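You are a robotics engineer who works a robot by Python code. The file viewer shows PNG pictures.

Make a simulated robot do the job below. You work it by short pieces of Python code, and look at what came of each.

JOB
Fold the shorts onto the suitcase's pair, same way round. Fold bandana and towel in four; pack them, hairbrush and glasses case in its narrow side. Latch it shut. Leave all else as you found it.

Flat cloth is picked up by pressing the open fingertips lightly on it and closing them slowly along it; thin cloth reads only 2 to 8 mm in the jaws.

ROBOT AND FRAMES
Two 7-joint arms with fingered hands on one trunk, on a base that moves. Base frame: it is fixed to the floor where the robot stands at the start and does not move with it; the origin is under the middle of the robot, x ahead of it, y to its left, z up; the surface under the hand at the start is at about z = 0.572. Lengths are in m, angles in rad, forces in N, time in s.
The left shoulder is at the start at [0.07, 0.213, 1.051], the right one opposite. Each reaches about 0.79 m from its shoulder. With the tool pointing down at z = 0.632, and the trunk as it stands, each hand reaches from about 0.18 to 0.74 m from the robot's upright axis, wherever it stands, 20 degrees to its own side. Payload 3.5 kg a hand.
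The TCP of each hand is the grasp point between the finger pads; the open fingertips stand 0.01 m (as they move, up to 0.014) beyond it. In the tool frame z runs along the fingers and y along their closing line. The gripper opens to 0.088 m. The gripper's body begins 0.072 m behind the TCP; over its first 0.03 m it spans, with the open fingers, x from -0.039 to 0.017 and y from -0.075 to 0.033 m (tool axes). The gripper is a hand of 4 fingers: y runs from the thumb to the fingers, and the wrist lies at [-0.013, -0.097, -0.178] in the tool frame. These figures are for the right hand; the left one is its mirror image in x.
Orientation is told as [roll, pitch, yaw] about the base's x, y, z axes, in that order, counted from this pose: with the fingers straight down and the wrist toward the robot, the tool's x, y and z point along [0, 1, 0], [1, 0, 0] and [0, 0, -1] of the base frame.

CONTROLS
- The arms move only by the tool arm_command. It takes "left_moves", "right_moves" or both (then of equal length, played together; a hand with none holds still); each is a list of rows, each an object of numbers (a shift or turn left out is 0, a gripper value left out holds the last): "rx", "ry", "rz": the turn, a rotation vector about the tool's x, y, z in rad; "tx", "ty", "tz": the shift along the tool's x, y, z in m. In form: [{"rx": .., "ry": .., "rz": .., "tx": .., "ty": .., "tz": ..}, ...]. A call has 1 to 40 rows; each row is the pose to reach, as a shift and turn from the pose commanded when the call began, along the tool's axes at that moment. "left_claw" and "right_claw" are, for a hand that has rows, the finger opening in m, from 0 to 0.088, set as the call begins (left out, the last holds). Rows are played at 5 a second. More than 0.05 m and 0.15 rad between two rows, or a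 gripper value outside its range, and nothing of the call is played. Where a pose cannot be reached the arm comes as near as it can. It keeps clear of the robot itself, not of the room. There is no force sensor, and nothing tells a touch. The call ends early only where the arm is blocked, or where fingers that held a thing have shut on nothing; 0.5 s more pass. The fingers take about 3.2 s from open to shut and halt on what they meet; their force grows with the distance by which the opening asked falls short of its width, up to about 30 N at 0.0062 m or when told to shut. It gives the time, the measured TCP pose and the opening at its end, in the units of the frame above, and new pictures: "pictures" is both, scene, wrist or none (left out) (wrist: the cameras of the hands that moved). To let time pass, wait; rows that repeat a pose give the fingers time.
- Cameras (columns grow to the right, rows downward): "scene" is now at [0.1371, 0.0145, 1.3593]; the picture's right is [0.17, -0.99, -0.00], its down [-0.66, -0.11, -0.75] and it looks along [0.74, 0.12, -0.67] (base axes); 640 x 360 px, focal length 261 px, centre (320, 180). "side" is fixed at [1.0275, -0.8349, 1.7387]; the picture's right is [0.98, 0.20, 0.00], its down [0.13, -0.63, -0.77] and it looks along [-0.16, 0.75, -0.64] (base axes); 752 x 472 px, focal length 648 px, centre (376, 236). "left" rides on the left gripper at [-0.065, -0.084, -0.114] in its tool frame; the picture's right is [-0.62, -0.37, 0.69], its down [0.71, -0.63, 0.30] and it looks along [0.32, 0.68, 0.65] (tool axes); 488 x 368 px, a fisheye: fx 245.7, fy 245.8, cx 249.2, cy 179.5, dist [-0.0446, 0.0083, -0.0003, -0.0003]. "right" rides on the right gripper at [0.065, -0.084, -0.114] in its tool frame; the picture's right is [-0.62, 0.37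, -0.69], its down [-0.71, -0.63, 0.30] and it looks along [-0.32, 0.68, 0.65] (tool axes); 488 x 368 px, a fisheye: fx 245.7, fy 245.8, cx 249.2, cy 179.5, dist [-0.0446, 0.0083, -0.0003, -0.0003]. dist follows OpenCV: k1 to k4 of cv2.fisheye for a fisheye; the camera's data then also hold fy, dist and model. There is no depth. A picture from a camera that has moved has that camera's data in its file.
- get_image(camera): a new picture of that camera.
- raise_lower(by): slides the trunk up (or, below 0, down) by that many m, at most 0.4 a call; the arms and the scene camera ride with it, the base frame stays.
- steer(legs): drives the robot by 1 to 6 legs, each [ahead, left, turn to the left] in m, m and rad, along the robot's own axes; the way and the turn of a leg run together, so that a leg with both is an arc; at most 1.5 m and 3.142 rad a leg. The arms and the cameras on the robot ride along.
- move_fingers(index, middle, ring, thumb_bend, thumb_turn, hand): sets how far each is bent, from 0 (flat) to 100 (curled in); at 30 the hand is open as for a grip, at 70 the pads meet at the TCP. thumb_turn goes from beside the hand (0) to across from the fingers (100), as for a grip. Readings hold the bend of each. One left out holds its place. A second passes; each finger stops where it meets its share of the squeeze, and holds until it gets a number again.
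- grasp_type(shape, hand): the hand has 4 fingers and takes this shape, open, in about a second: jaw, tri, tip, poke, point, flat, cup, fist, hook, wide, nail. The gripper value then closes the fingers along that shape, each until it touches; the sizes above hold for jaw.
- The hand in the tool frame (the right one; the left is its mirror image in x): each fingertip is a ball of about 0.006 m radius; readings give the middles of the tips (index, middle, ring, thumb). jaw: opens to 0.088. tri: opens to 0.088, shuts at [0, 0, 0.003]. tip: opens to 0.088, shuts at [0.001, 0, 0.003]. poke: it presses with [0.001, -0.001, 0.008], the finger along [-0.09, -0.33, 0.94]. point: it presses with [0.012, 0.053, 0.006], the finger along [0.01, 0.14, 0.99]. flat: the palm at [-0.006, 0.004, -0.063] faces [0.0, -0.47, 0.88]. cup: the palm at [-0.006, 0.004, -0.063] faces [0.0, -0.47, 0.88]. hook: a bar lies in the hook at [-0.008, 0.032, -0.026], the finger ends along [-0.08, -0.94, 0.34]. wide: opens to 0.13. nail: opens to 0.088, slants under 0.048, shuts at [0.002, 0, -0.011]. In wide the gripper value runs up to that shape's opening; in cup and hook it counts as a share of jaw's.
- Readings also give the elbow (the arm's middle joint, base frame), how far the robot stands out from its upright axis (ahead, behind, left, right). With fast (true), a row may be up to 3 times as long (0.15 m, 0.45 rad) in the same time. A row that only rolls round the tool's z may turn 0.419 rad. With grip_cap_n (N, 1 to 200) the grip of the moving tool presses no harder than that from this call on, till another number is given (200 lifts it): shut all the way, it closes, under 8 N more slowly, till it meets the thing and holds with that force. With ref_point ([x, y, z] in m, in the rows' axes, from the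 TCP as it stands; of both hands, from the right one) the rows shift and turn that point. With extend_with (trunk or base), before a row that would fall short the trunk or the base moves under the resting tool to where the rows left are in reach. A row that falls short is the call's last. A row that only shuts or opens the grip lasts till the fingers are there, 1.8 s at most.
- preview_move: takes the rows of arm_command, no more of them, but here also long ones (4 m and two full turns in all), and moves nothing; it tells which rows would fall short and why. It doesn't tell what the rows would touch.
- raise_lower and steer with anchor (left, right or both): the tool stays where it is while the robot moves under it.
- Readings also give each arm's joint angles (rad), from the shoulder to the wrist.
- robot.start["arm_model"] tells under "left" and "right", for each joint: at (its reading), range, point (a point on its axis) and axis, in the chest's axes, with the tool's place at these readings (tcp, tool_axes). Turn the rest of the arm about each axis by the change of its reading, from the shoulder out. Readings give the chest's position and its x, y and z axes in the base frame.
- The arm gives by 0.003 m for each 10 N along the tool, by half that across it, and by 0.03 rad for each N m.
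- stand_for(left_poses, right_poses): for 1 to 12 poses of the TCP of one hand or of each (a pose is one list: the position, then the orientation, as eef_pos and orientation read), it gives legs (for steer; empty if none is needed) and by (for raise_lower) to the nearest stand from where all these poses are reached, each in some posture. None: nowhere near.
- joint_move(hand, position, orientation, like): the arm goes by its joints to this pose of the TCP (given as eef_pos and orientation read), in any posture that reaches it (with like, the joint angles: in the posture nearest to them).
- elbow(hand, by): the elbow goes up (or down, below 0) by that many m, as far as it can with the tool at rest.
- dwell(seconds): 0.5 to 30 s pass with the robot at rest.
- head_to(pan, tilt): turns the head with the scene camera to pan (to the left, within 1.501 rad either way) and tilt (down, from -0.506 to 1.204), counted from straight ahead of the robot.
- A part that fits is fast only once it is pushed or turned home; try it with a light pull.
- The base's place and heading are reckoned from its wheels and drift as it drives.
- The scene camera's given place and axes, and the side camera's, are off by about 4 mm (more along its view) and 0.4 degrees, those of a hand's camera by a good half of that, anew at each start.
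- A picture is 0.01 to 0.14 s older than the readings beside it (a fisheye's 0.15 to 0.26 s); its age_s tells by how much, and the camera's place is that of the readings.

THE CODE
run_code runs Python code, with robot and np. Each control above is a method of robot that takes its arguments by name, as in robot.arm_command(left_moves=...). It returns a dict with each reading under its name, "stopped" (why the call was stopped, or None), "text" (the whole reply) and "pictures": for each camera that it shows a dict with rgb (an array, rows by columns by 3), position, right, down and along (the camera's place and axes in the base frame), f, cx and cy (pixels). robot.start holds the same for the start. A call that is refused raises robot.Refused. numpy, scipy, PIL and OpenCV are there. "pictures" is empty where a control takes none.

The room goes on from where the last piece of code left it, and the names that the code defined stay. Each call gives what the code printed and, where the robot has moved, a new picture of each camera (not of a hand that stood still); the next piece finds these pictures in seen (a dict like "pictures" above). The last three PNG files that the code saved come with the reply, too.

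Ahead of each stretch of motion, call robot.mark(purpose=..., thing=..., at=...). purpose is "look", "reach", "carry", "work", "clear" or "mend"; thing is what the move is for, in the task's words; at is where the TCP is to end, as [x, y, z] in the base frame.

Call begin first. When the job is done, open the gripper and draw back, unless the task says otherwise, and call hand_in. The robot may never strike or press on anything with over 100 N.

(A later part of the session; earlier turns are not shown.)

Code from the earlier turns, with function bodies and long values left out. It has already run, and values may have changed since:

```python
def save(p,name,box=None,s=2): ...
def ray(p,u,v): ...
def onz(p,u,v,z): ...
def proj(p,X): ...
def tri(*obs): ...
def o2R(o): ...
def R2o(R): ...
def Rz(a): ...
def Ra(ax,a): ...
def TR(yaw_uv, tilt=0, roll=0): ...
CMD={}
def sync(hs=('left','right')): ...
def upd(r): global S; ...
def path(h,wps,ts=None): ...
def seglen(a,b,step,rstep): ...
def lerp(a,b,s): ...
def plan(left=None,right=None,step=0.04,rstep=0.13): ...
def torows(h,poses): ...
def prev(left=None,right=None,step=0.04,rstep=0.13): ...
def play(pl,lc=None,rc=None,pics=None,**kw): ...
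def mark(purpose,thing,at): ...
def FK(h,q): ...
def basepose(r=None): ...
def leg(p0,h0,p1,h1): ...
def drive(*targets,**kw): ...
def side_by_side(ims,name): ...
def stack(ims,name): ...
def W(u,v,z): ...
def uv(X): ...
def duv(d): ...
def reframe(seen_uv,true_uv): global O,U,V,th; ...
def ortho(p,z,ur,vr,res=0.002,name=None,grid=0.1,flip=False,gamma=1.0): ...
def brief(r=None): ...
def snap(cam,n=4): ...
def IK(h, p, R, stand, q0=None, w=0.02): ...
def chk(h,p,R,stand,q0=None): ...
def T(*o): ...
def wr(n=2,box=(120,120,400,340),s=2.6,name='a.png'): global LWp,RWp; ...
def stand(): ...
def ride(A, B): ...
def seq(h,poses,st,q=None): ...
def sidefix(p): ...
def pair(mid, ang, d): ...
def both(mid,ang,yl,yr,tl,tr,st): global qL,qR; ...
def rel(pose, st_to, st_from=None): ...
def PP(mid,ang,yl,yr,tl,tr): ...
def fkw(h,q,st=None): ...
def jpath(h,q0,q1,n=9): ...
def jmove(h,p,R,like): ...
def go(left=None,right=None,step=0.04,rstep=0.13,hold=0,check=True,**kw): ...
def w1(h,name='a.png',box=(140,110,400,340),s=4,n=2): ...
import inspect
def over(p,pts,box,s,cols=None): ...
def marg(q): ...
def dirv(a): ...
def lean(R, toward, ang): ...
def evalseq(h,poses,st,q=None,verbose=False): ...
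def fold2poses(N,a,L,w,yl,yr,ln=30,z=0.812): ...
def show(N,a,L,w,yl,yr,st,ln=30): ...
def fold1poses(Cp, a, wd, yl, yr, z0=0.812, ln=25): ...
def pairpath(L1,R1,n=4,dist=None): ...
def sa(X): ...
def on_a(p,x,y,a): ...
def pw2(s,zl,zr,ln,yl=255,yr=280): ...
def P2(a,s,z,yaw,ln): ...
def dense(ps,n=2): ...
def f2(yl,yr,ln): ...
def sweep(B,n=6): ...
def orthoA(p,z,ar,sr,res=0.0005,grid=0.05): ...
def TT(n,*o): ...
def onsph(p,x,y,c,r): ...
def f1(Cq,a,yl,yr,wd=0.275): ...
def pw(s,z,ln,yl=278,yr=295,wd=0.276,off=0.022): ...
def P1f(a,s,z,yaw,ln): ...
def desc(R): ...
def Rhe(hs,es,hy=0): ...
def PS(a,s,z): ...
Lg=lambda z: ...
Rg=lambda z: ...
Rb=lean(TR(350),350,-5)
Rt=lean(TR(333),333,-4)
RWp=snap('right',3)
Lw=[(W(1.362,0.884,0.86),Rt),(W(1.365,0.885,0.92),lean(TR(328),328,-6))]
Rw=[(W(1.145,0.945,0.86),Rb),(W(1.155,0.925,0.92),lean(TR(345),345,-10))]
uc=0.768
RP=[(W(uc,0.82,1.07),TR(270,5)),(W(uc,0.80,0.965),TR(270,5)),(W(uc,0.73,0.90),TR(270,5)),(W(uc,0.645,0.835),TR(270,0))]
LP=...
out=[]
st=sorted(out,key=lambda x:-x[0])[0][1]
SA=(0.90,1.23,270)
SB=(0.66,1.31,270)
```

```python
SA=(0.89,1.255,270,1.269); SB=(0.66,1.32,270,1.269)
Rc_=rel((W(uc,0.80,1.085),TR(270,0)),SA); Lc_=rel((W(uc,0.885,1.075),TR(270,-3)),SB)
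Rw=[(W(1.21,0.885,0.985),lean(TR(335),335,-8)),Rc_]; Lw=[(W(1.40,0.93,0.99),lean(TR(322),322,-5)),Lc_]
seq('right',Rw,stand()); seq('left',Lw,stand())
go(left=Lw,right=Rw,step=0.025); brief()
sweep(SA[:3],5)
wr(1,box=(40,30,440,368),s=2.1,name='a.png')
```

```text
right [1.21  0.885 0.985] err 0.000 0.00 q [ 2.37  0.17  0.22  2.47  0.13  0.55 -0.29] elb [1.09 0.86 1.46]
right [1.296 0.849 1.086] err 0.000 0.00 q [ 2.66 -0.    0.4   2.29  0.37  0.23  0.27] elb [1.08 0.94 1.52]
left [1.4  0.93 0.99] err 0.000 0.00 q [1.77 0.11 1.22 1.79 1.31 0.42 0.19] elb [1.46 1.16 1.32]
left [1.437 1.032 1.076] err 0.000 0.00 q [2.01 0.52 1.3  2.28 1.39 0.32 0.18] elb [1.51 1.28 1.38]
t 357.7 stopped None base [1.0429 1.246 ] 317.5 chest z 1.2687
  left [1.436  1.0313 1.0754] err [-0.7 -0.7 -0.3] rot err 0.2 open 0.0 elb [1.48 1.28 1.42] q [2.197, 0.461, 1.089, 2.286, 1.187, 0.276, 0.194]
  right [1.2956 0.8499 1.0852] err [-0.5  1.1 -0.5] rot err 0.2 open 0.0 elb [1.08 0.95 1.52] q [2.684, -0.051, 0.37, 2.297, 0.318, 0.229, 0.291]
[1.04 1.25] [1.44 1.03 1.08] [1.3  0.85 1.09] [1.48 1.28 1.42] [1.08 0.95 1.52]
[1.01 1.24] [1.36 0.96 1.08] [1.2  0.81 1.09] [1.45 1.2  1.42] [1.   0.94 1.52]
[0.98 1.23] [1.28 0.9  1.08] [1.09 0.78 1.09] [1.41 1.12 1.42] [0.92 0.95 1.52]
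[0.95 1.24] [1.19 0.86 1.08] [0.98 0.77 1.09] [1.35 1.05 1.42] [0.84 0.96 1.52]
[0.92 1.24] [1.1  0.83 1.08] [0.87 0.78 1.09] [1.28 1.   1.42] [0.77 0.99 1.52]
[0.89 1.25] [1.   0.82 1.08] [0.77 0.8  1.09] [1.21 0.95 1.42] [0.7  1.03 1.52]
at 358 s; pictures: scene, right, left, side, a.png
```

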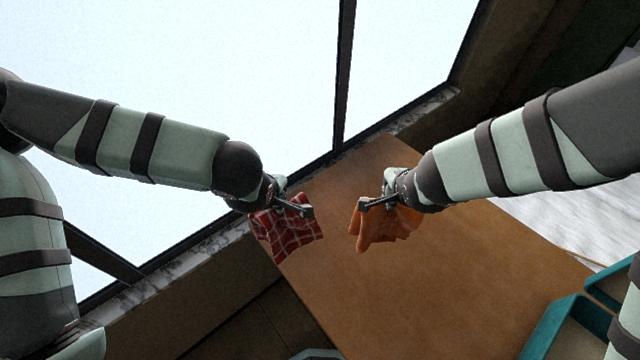

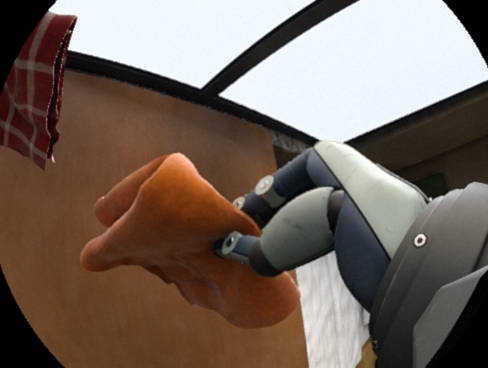

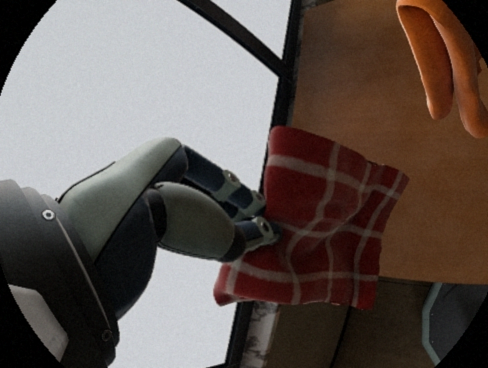

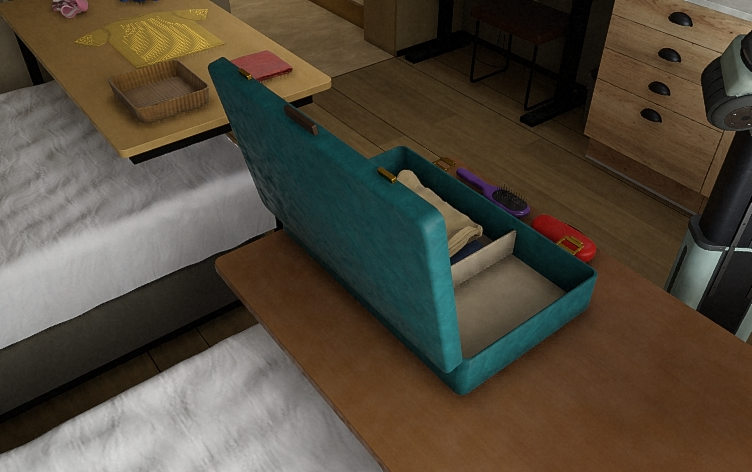

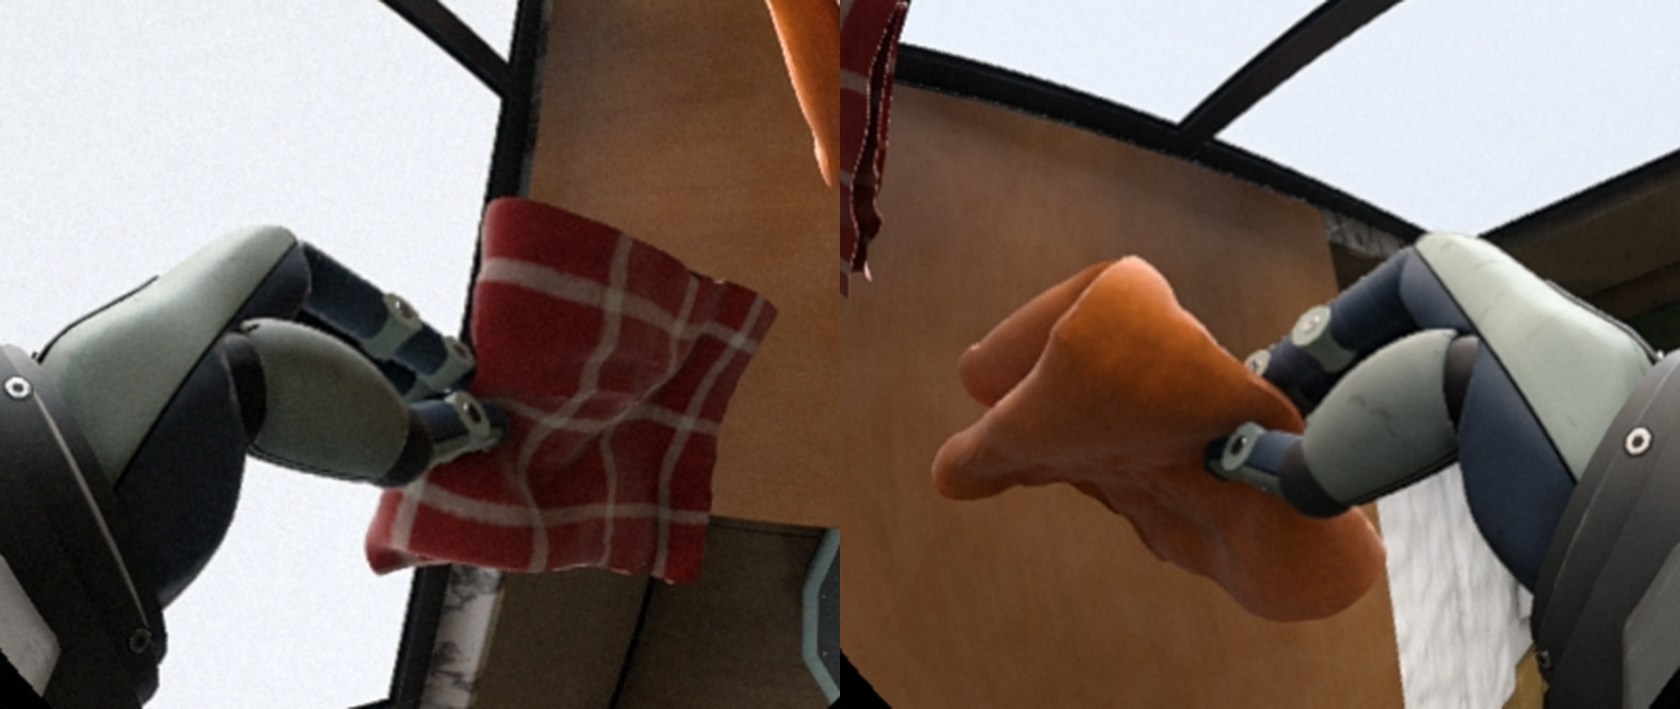

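```python
r=drive(SA[:3])
r=upd(robot.head_to(pan=-0.1,tilt=1.0)); sync()
HP=snap('scene',1); SP=sidefix(snap('side',1))
wr(1,box=(0,0,488,368),s=1.75,name='a.png')
save(SP,'b.png',box=(400,60,700,400),s=3)
side_by_side([ortho(HP,0.892,(0.55,1.0),(0.5,1.0),0.0006,None,grid=0.05),ortho(RWp,0.892,(0.55,1.0),(0.5,1.0),0.0006,None,grid=0.05)],'c.png')
```

```text
[[-0.072 -0.14  -0.83 ]]
t 362.6 stopped None base [0.8901 1.2552] 270.1 chest z 1.2686
  left [1.0005 0.818  1.0758] err [0. 0. 0.] rot err 0.0 open 0.0 elb [1.21 0.95 1.42] q [2.199, 0.463, 1.091, 2.286, 1.189, 0.274, 0.194]
  right [0.7715 0.799  1.0846] err [0. 0. 0.] rot err 0.0 open 0.0 elb [0.7  1.03 1.52] q [2.683, -0.051, 0.368, 2.297, 0.316, 0.23, 0.29]
at 365 s; pictures: scene, right, left, side, a.png, b.png, c.png
```

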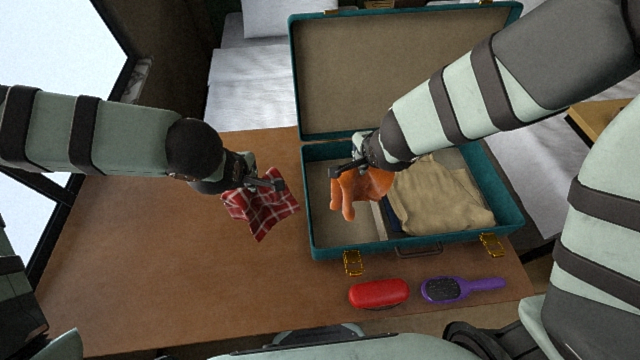

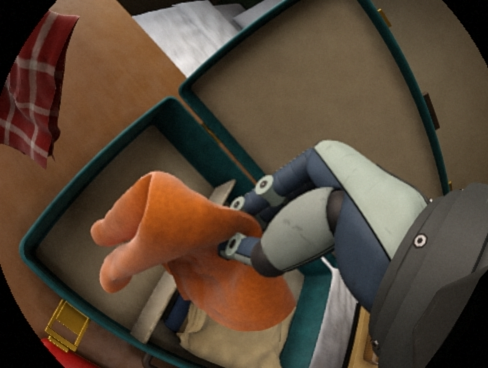

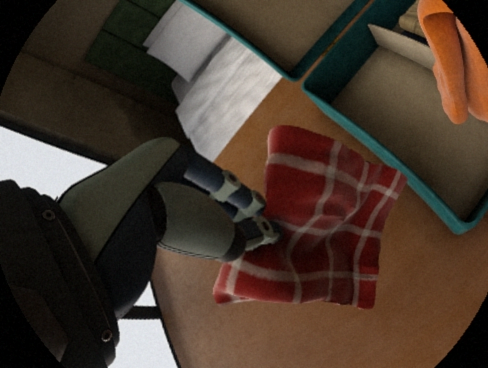

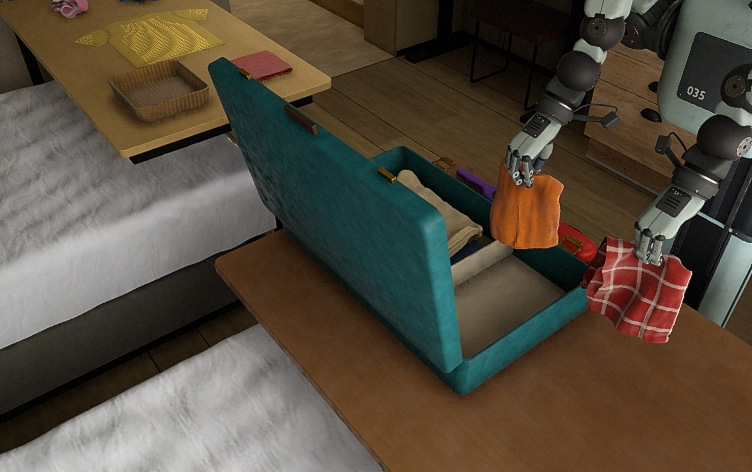

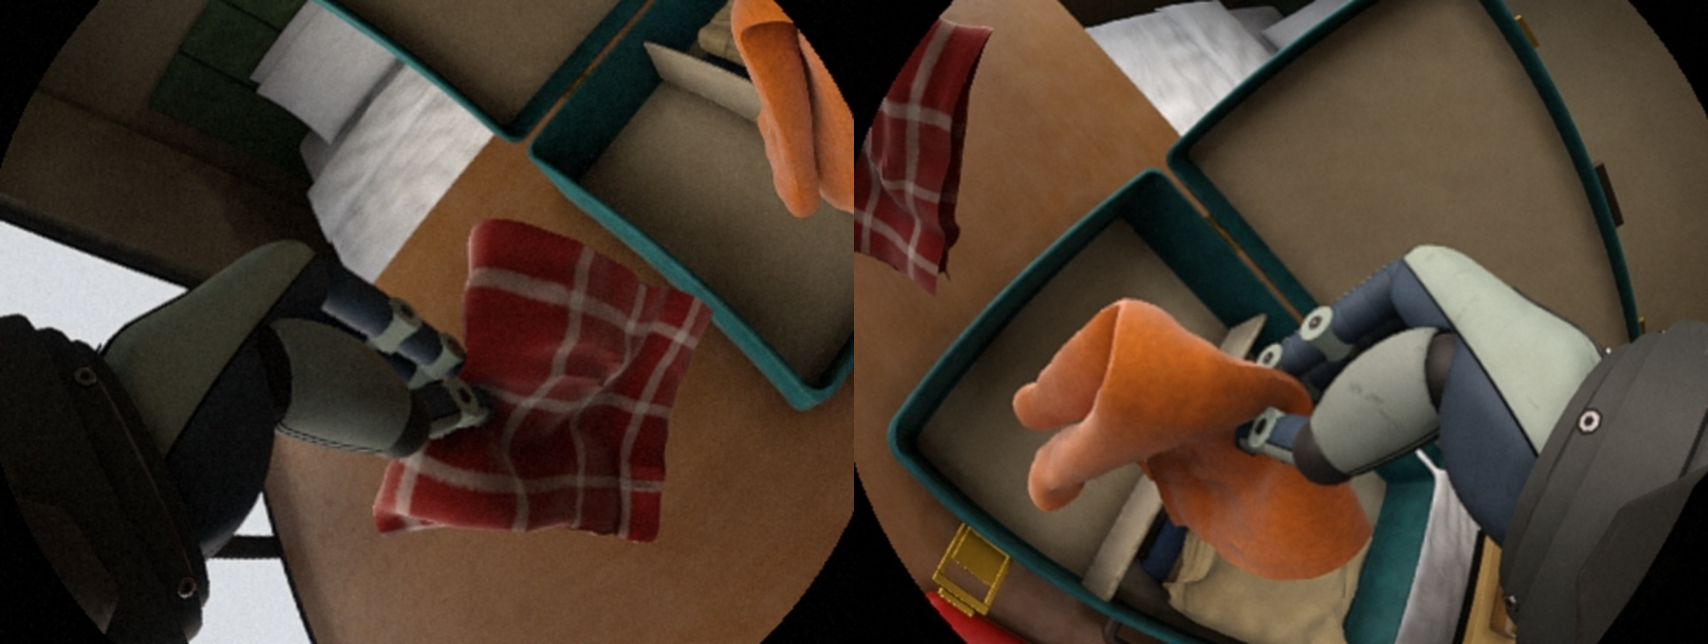

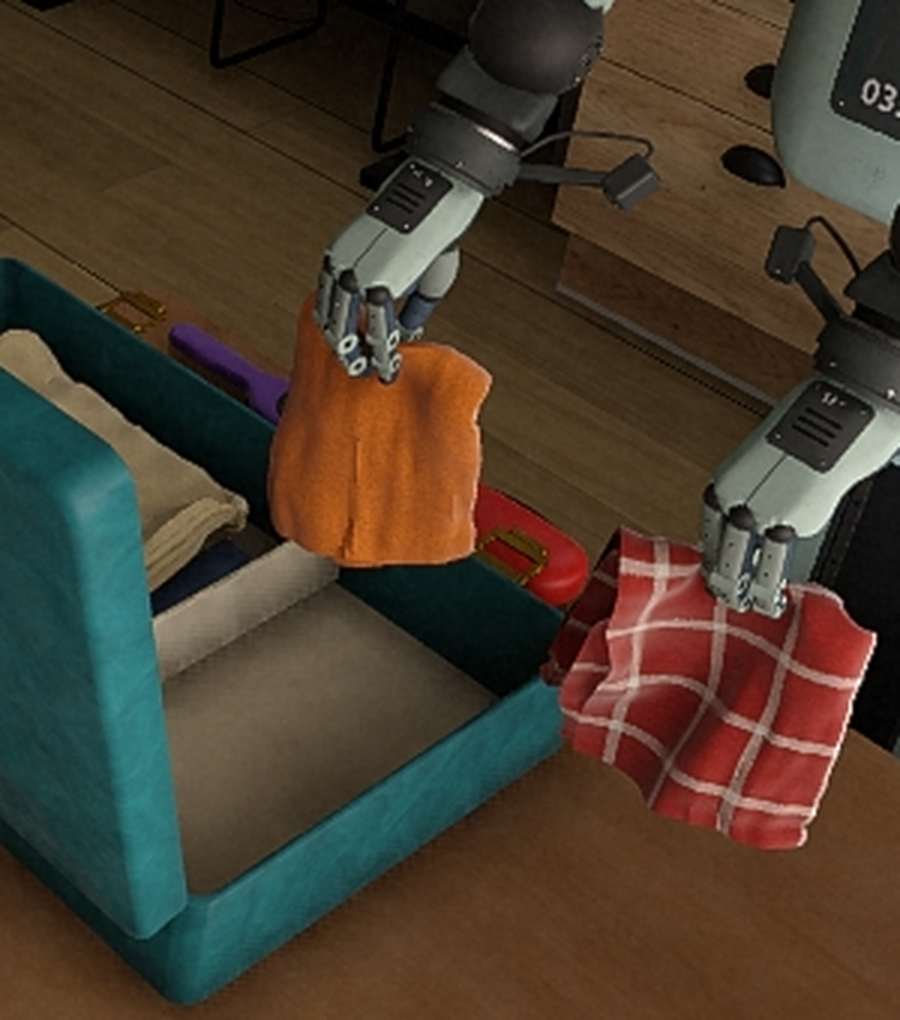

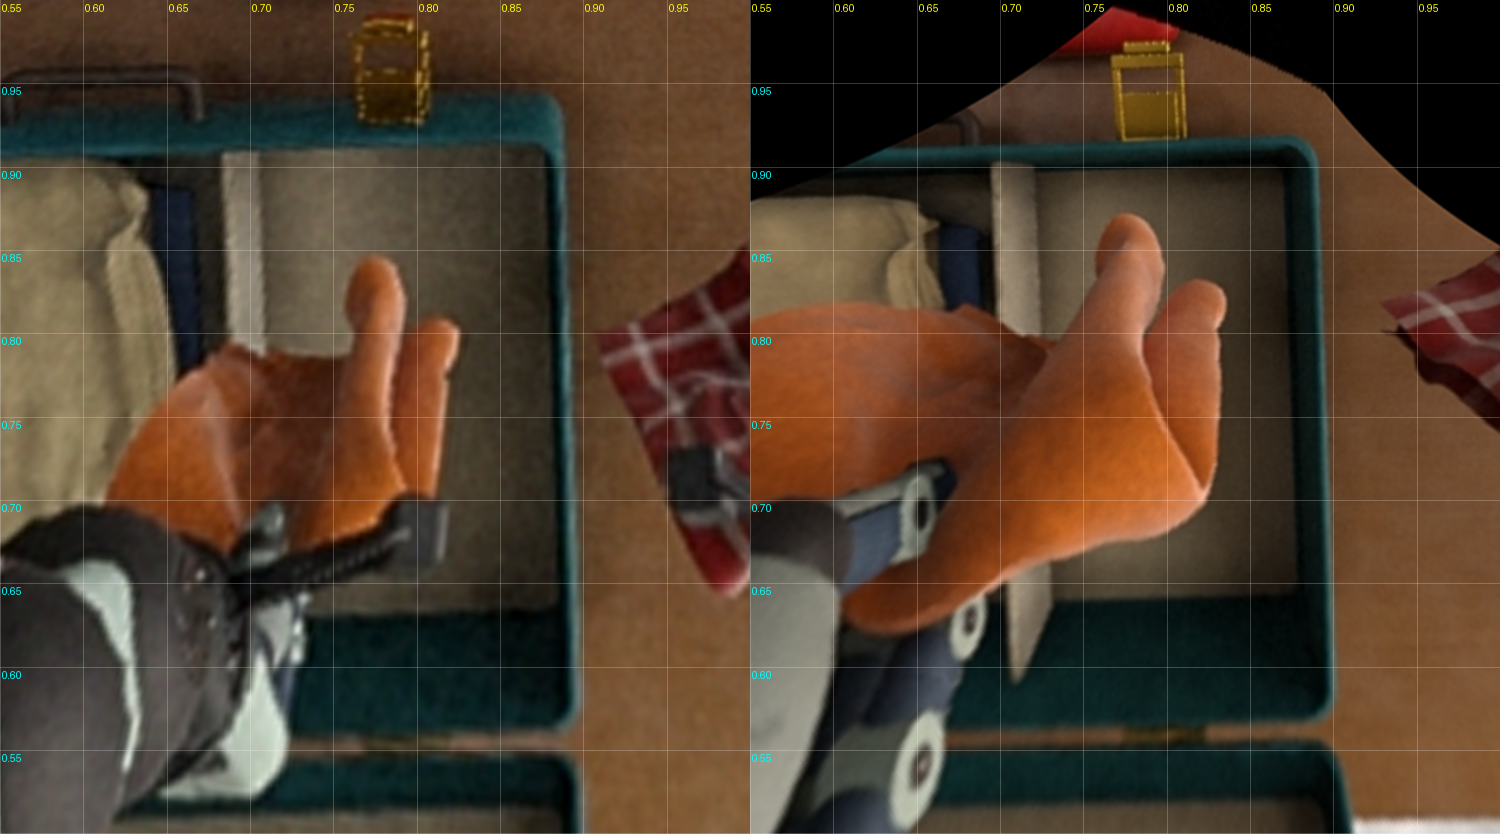

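```python
brief()
ps=snap('scene',1) if False else None
r=robot.get_image(camera='scene'); p=r['pictures']['scene']; save(p,'sc',None,2) if False else None
print(p.keys())
```

```text
t 363.9 stopped None base [0.8901 1.2552] 270.1 chest z 1.2686
  left [1.0006 0.8182 1.0758] err [0. 0. 0.] rot err 0.0 open 0.0 elb [1.21 0.95 1.42] q [2.199, 0.463, 1.091, 2.286, 1.189, 0.274, 0.194]
  right [0.7716 0.7992 1.0846] err [0. 0. 0.] rot err 0.0 open 0.0 elb [0.7  1.03 1.52] q [2.683, -0.049, 0.368, 2.297, 0.316, 0.23, 0.29]
dict_keys(['position', 'right', 'down', 'along', 'f', 'cx', 'cy', 'age_s', 'rgb'])
at 365 s; pictures: none, as the robot has not moved
```

```python
ps=snap('scene',4); pd=snap('side',4)
save(ps,'a.png',None,2)
save(pd,'b.png',(150,60,600,400),2.5)
o=ortho(ps,0.892,(0.2,1.2),(0.45,1.15),0.001,'c.png',0.05)
```

```text
at 365 s; pictures: a.png, b.png, c.png
```

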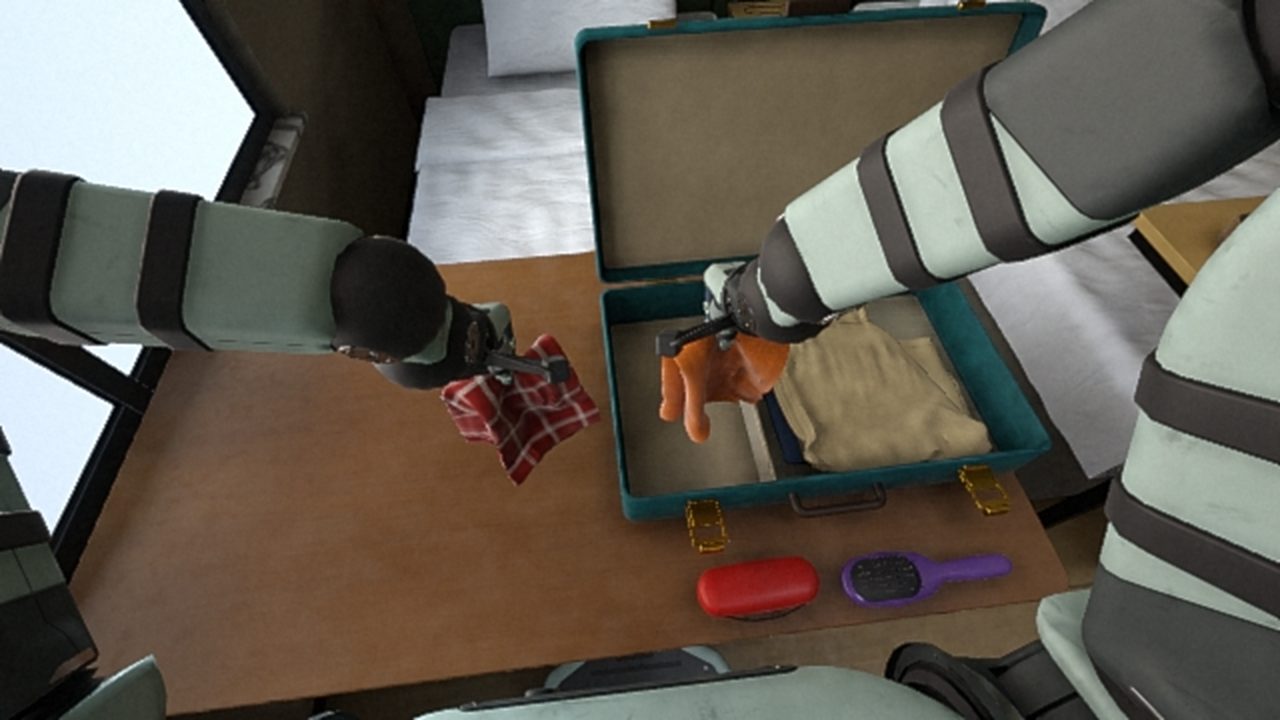

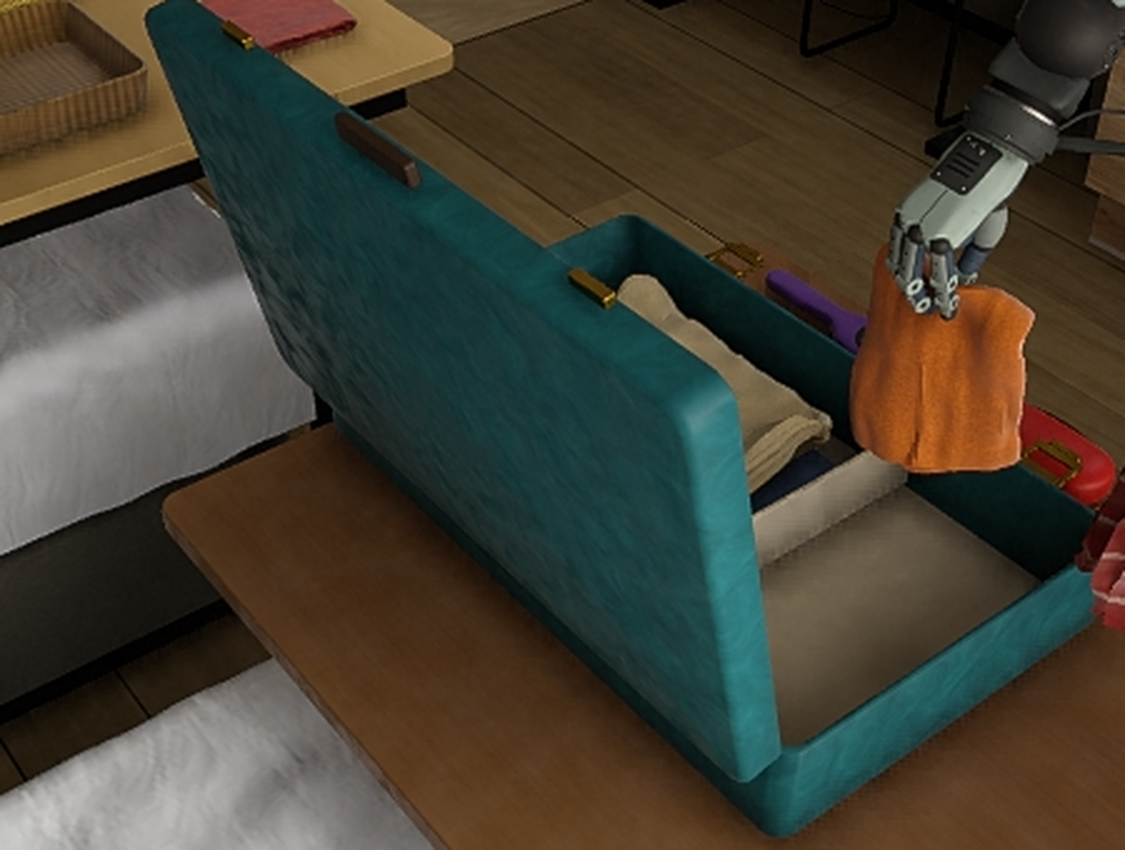

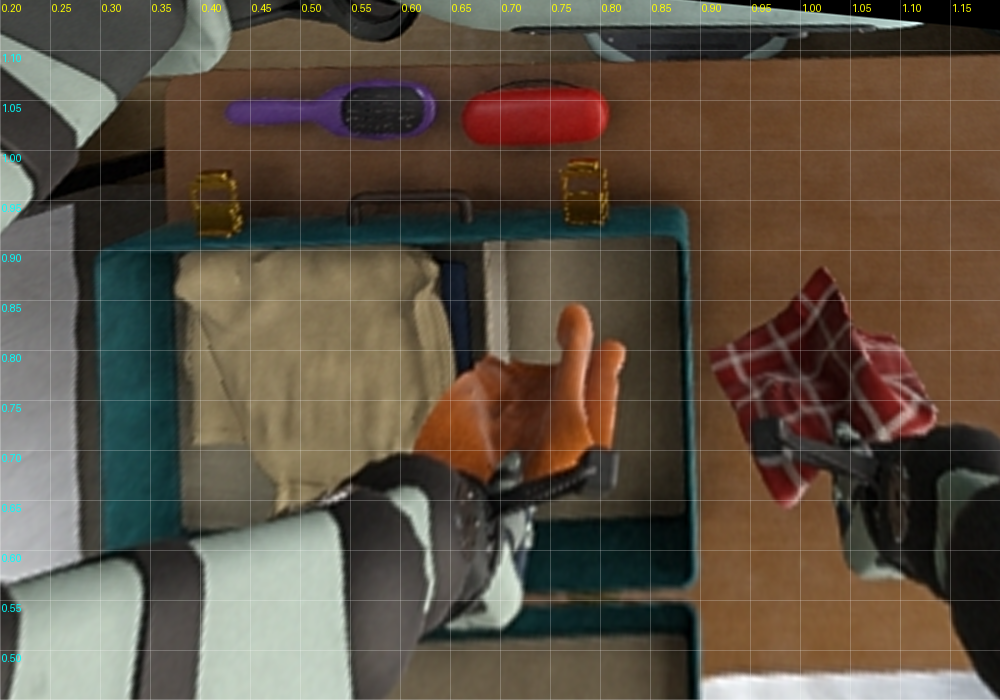

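```python
wr(2,(0,0,488,368),1.6,'a.png')
sf=sidefix(pd)
pts=[W(0.7716,0.7992,1.0846),W(0.7716-0.08,0.7992,1.0846),W(0.7716+0.08,0.7992,1.0846),W(0.7716,0.7992,0.9346)]
print(type(sf))
try:
    im=over(sf if isinstance(sf,dict) else pd,pts,(430,100,620,290),5); 
    im.save('b.png')
except Exception as e: print(e)
```

```text
<class 'dict'>
at 365 s; pictures: a.png, b.png
```

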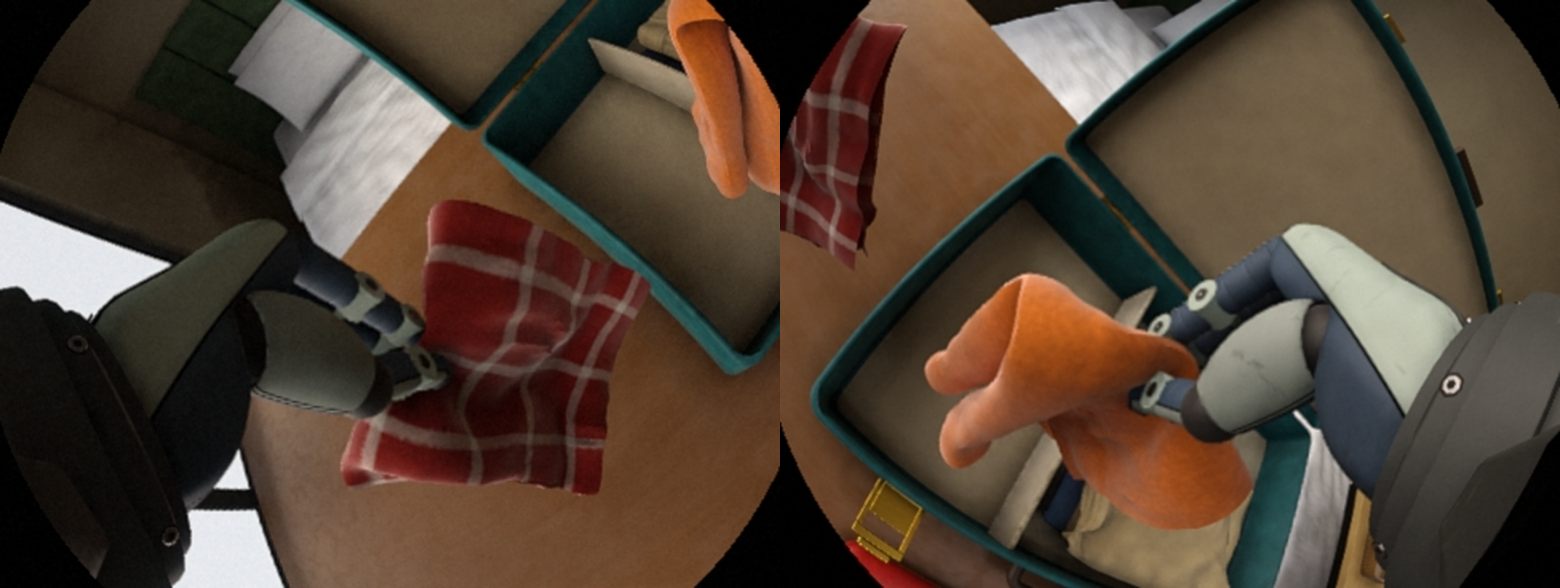

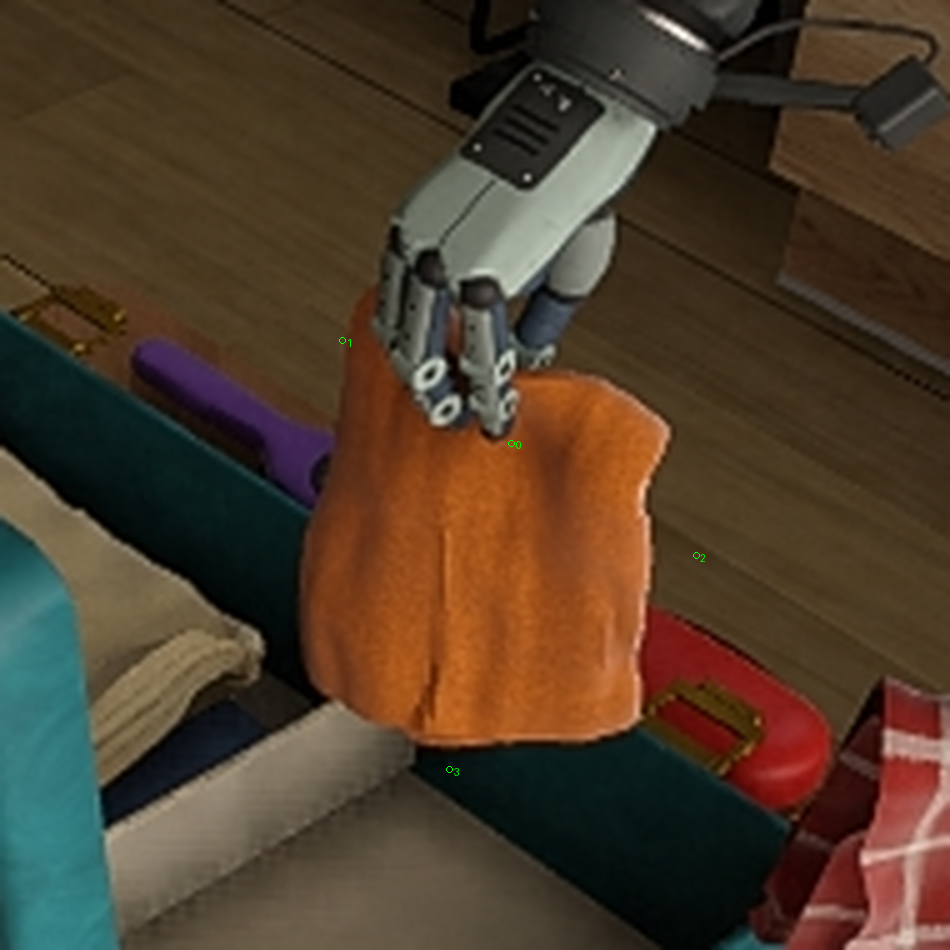

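```python
path=[(W(0.783,0.805,1.02),TR(266,0)),(W(0.785,0.80,0.965),TR(262,0)),(W(0.787,0.765,0.925),TR(264,3)),(W(0.789,0.715,0.885),TR(268,6))]
path2=[(W(0.79,0.67,0.853),TR(271,8)),(W(0.79,0.635,0.832),TR(271.5,8))]
prev(None,path+path2)
mark('carry','bandana',W(0.79,0.635,0.832))
r=go(right=path,step=0.022)
ps=snap('scene',2); save(ps,'b.png',(240,100,480,280),4)
w1('right','a.png',(0,0,488,368),2)
```

```text
Traceback (most recent call last):
  File "code156", line 3, in <module>
    prev(None,path+path2)
    ~~~~^^^^^^^^^^^^^^^^^
  File "code7", line 48, in prev
    pl=plan(left,right,step,rstep)
  File "code7", line 31, in plan
    hs={h:path(h,w) for h,w in (('left',left),('right',right)) if w}
          ~~~~^^^^^
TypeError: 'list' object is not callable
at 365 s; pictures: none, as the robot has not moved
```

```python
pth1=path
def path(h,wps,ts=None):
    P=[CMD[h]]+[(np.array(p,float),R) for p,R in wps]
    return P
prev(None,pth1+path2)
```

```text
every row is in reach
right fingertips at the last pose, as now bent (base frame): [[0.963, -0.052, 0.831], [0.949, -0.045, 0.829], [0.941, -0.035, 0.832], [0.964, -0.035, 0.828]]
at 365 s; pictures: scene, side
```

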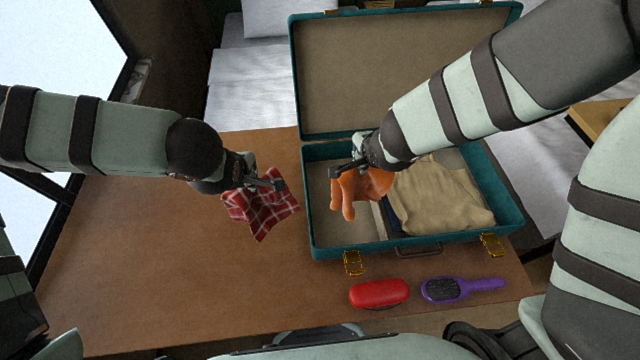

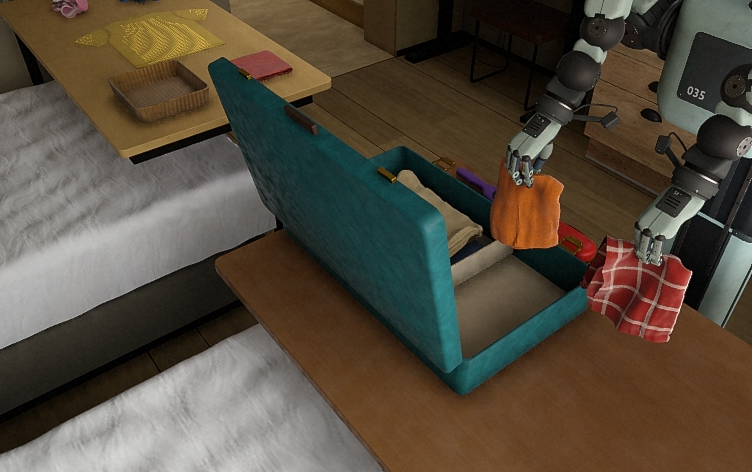

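```python
mark('carry','bandana',W(0.79,0.635,0.832))
r=go(right=pth1,step=0.024)
brief()
ps=snap('scene',2); save(ps,'b.png',(240,100,480,280),4)
_=w1('right','a.png',(0,0,488,368),2)
```

```text
t 368.5 stopped None base [0.8901 1.2552] 270.1 chest z 1.2687
  left [1.0007 0.8181 1.0758] err [ 0.1 -0.1  0. ] rot err 0.0 open 0.0 elb [1.21 0.95 1.42] q [2.199, 0.463, 1.091, 2.29, 1.189, 0.276, 0.197]
  right [0.7896 0.7147 0.8857] err [ 0.6 -0.3  0.7] rot err 0.3 open 0.0 elb [0.73 0.9  1.33] q [1.883, -0.138, 0.3, 1.731, 0.426, 0.579, 0.267]
at 369 s; pictures: scene, right, side, b.png, a.png
```

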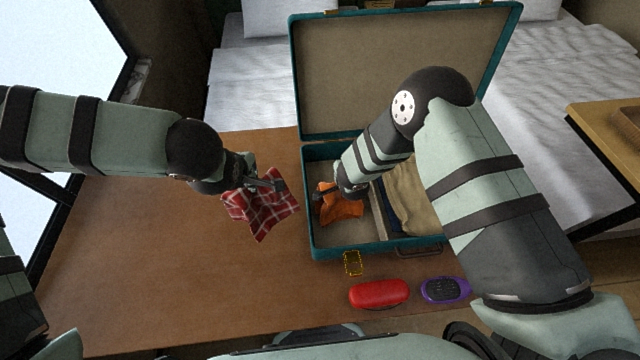

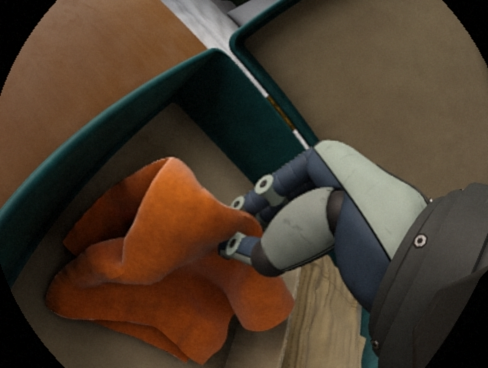

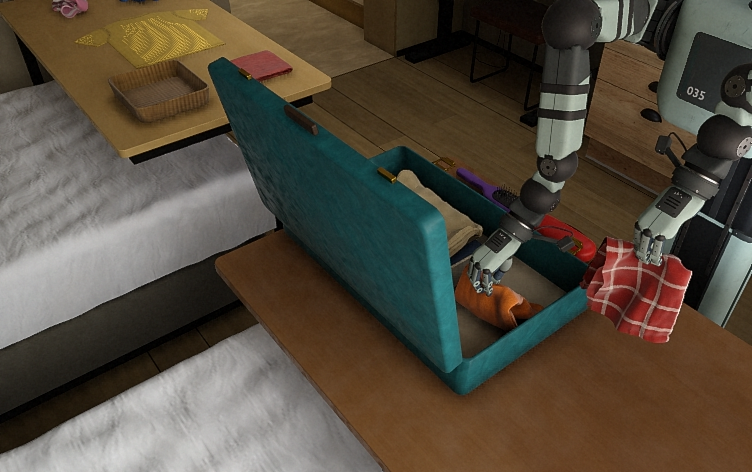

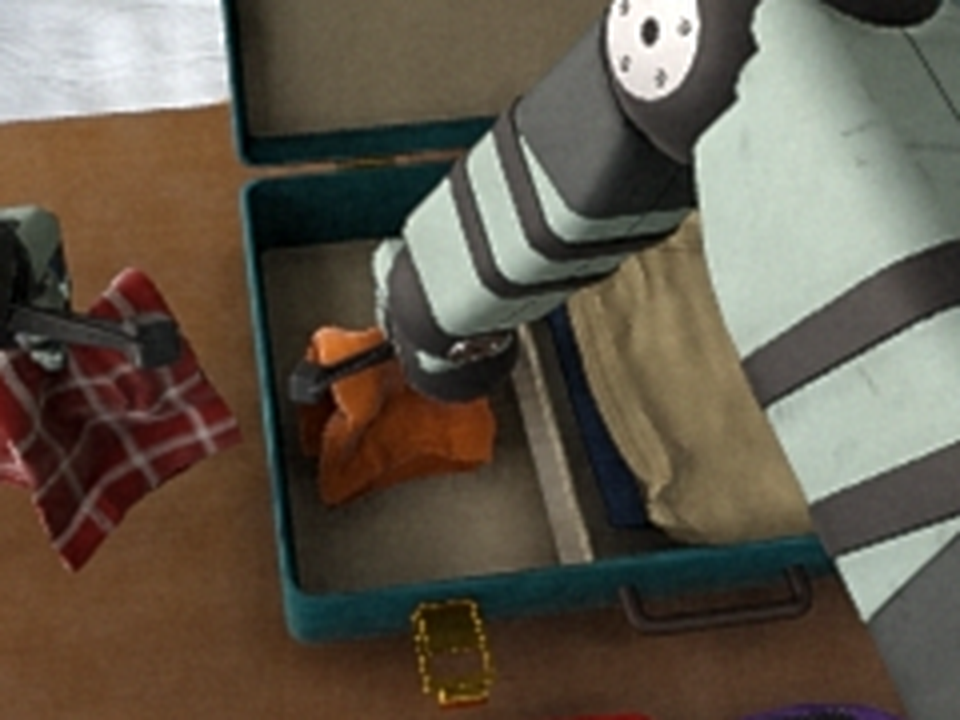

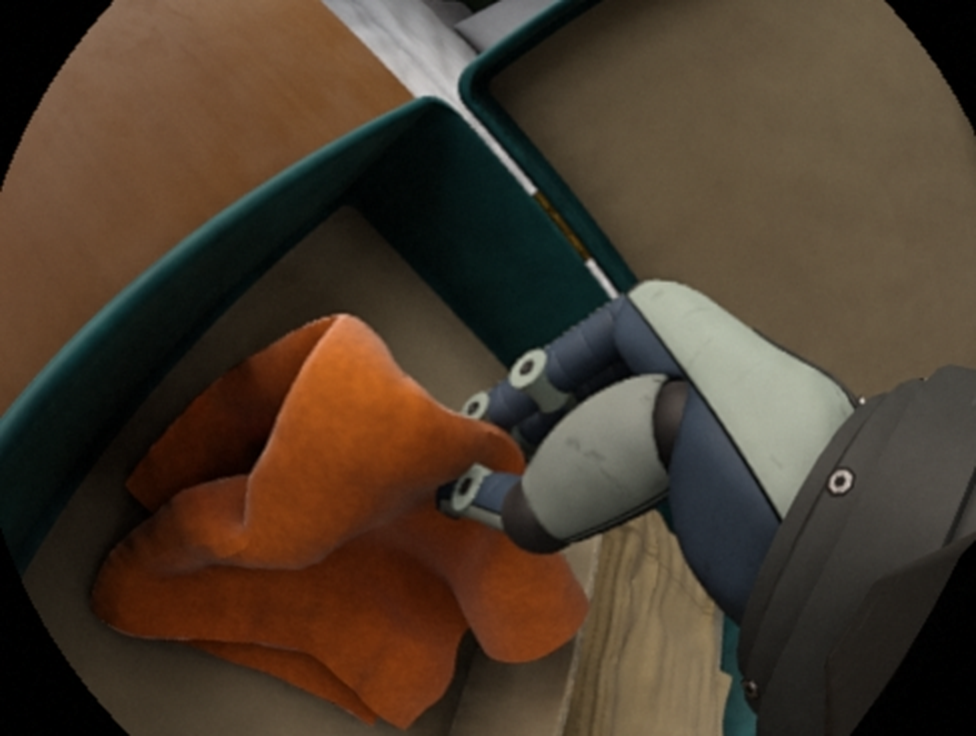

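```python
r=go(right=[(W(0.788,0.668,0.858),TR(272,9)),(W(0.787,0.632,0.835),TR(273,10))],step=0.022)
brief()
ps=snap('scene',2); save(ps,'b.png',(240,100,480,280),4)
_=w1('right','a.png',(0,0,488,368),2)
```

```text
t 370.4 stopped None base [0.8901 1.2552] 270.1 chest z 1.2688
  left [1.0006 0.8182 1.0759] err [0.  0.  0.1] rot err 0.0 open 0.0 elb [1.21 0.95 1.42] q [2.199, 0.463, 1.091, 2.29, 1.189, 0.276, 0.197]
  right [0.7884 0.6315 0.836 ] err [ 1.4 -0.5  1. ] rot err 0.2 open 0.0 elb [0.72 0.89 1.26] q [1.627, -0.14, 0.155, 1.248, 0.187, 0.449, 0.038]
at 371 s; pictures: scene, right, side, b.png, a.png
```

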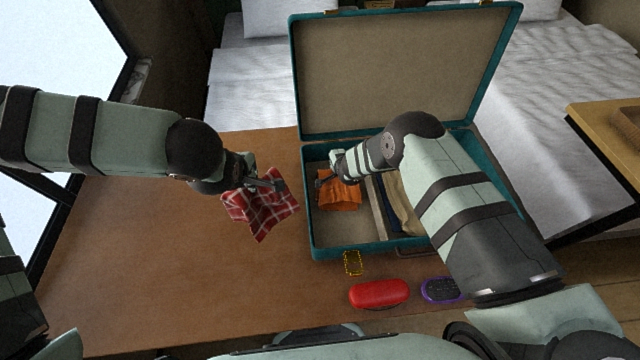

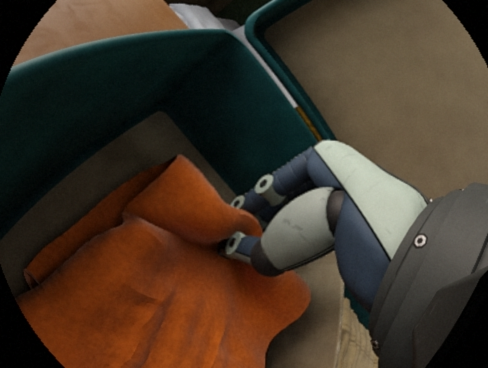

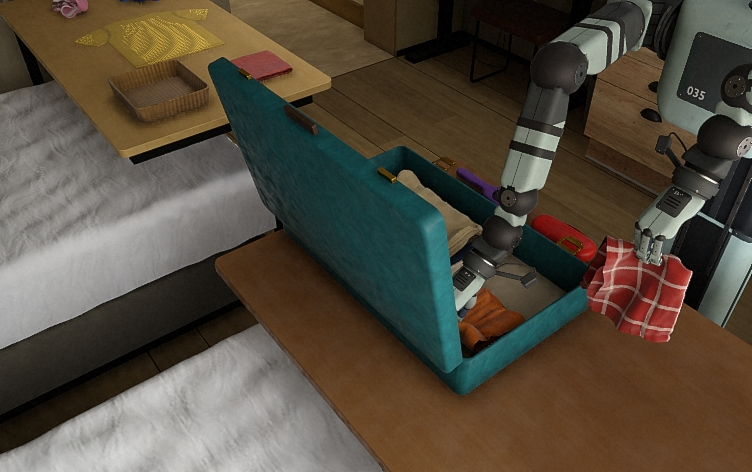

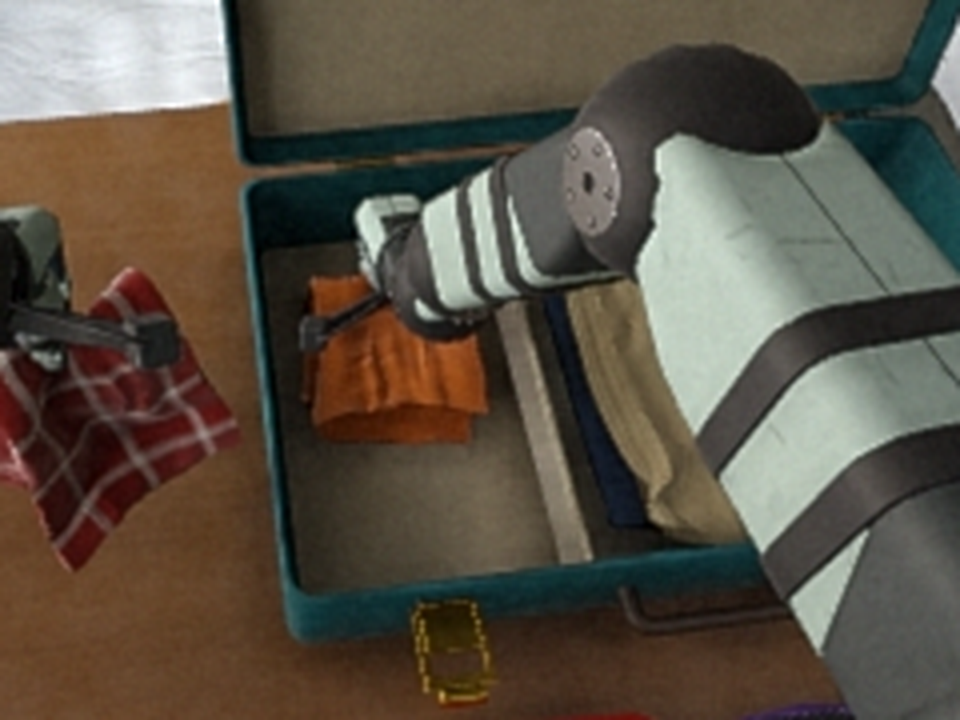

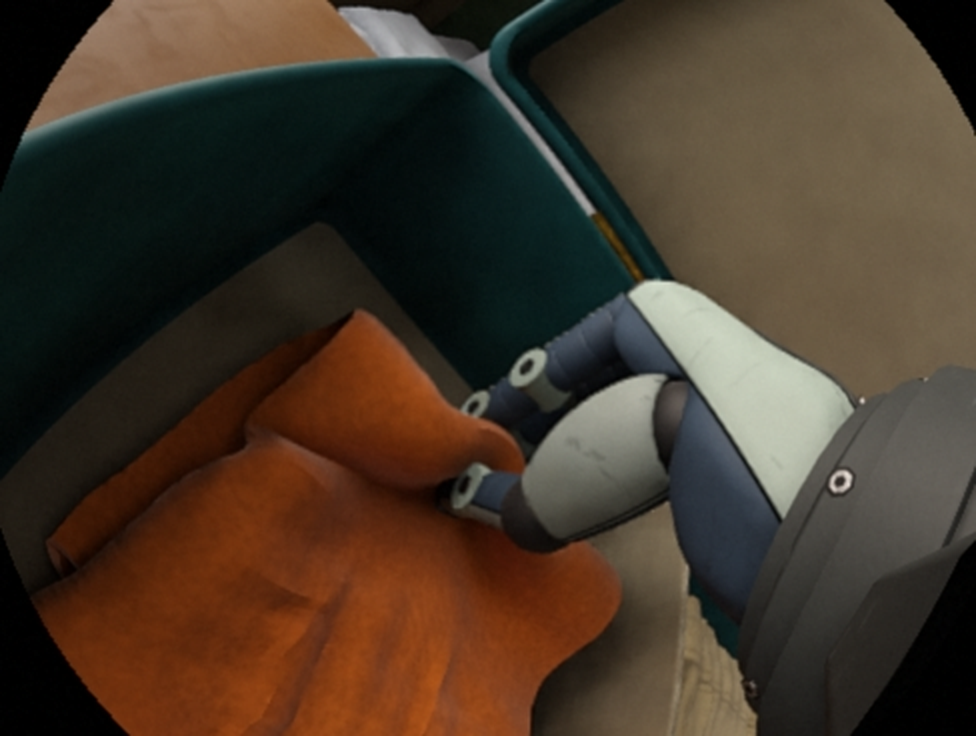

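```python
p=_
print('floor corner',uv(onz(p,160,111,0.803)),'rim inner corner',uv(onz(p,226,36,0.892)))
print('floor back',uv(onz(p,232,193,0.803)))
for x,y in [(25,272),(180,155),(310,298)]: print(uv(onz(p,x,y,0.815)))
o=ortho(ps,0.81,(0.6,0.95),(0.52,0.95),0.0005,'c.png',0.05)
```

```text
floor corner [0.8811 0.5789 0.803 ] rim inner corner [0.8823 0.5993 0.892 ]
floor back [0.7867 0.5749 0.803 ]
[0.8575 0.7348 0.815 ]
[0.8423 0.6074 0.815 ]
[0.6606 0.6083 0.815 ]
at 371 s; pictures: c.png
```

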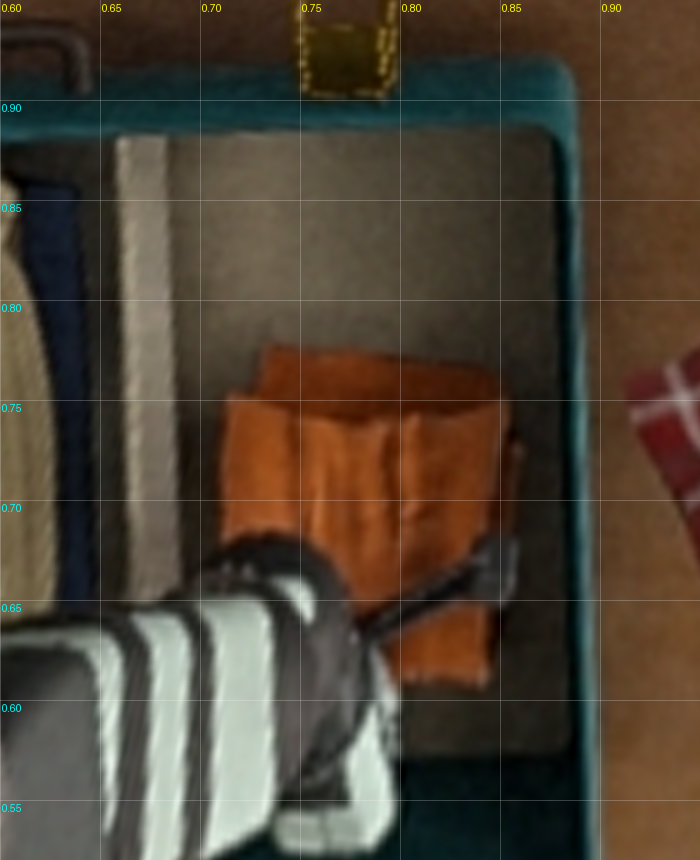

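```python
mark('clear','bandana',W(0.76,0.80,1.02))
c=CMD['right']
r=go(right=[(W(0.787,0.631,0.835),TR(273,11))],hold=3,rc=0.036)
r=go(right=[(W(0.787,0.625,0.85),TR(273,14)),(W(0.787,0.627,0.885),TR(273,14)),(W(0.78,0.68,0.95),TR(272,10)),(W(0.76,0.80,1.02),TR(270,5))],step=[0.01,0.02,0.035,0.04])
brief()
ps=snap('scene',2); save(ps,'b.png',(240,100,480,280),4)
_=w1('right','a.png',(0,0,488,368),2)
```

```text
t 375.6 stopped None base [0.8901 1.2552] 270.1 chest z 1.2687
  left [1.0005 0.8176 1.0755] err [-0.1 -0.6 -0.3] rot err 0.0 open 0.0 elb [1.21 0.95 1.42] q [2.197, 0.463, 1.089, 2.286, 1.187, 0.274, 0.192]
  right [0.7603 0.799  1.0207] err [ 0.3 -1.   0.7] rot err 0.3 open 0.0363 elb [0.71 0.97 1.47] q [2.428, -0.066, 0.344, 2.321, 0.401, 0.585, 0.342]
at 377 s; pictures: scene, right, side, b.png, a.png
```

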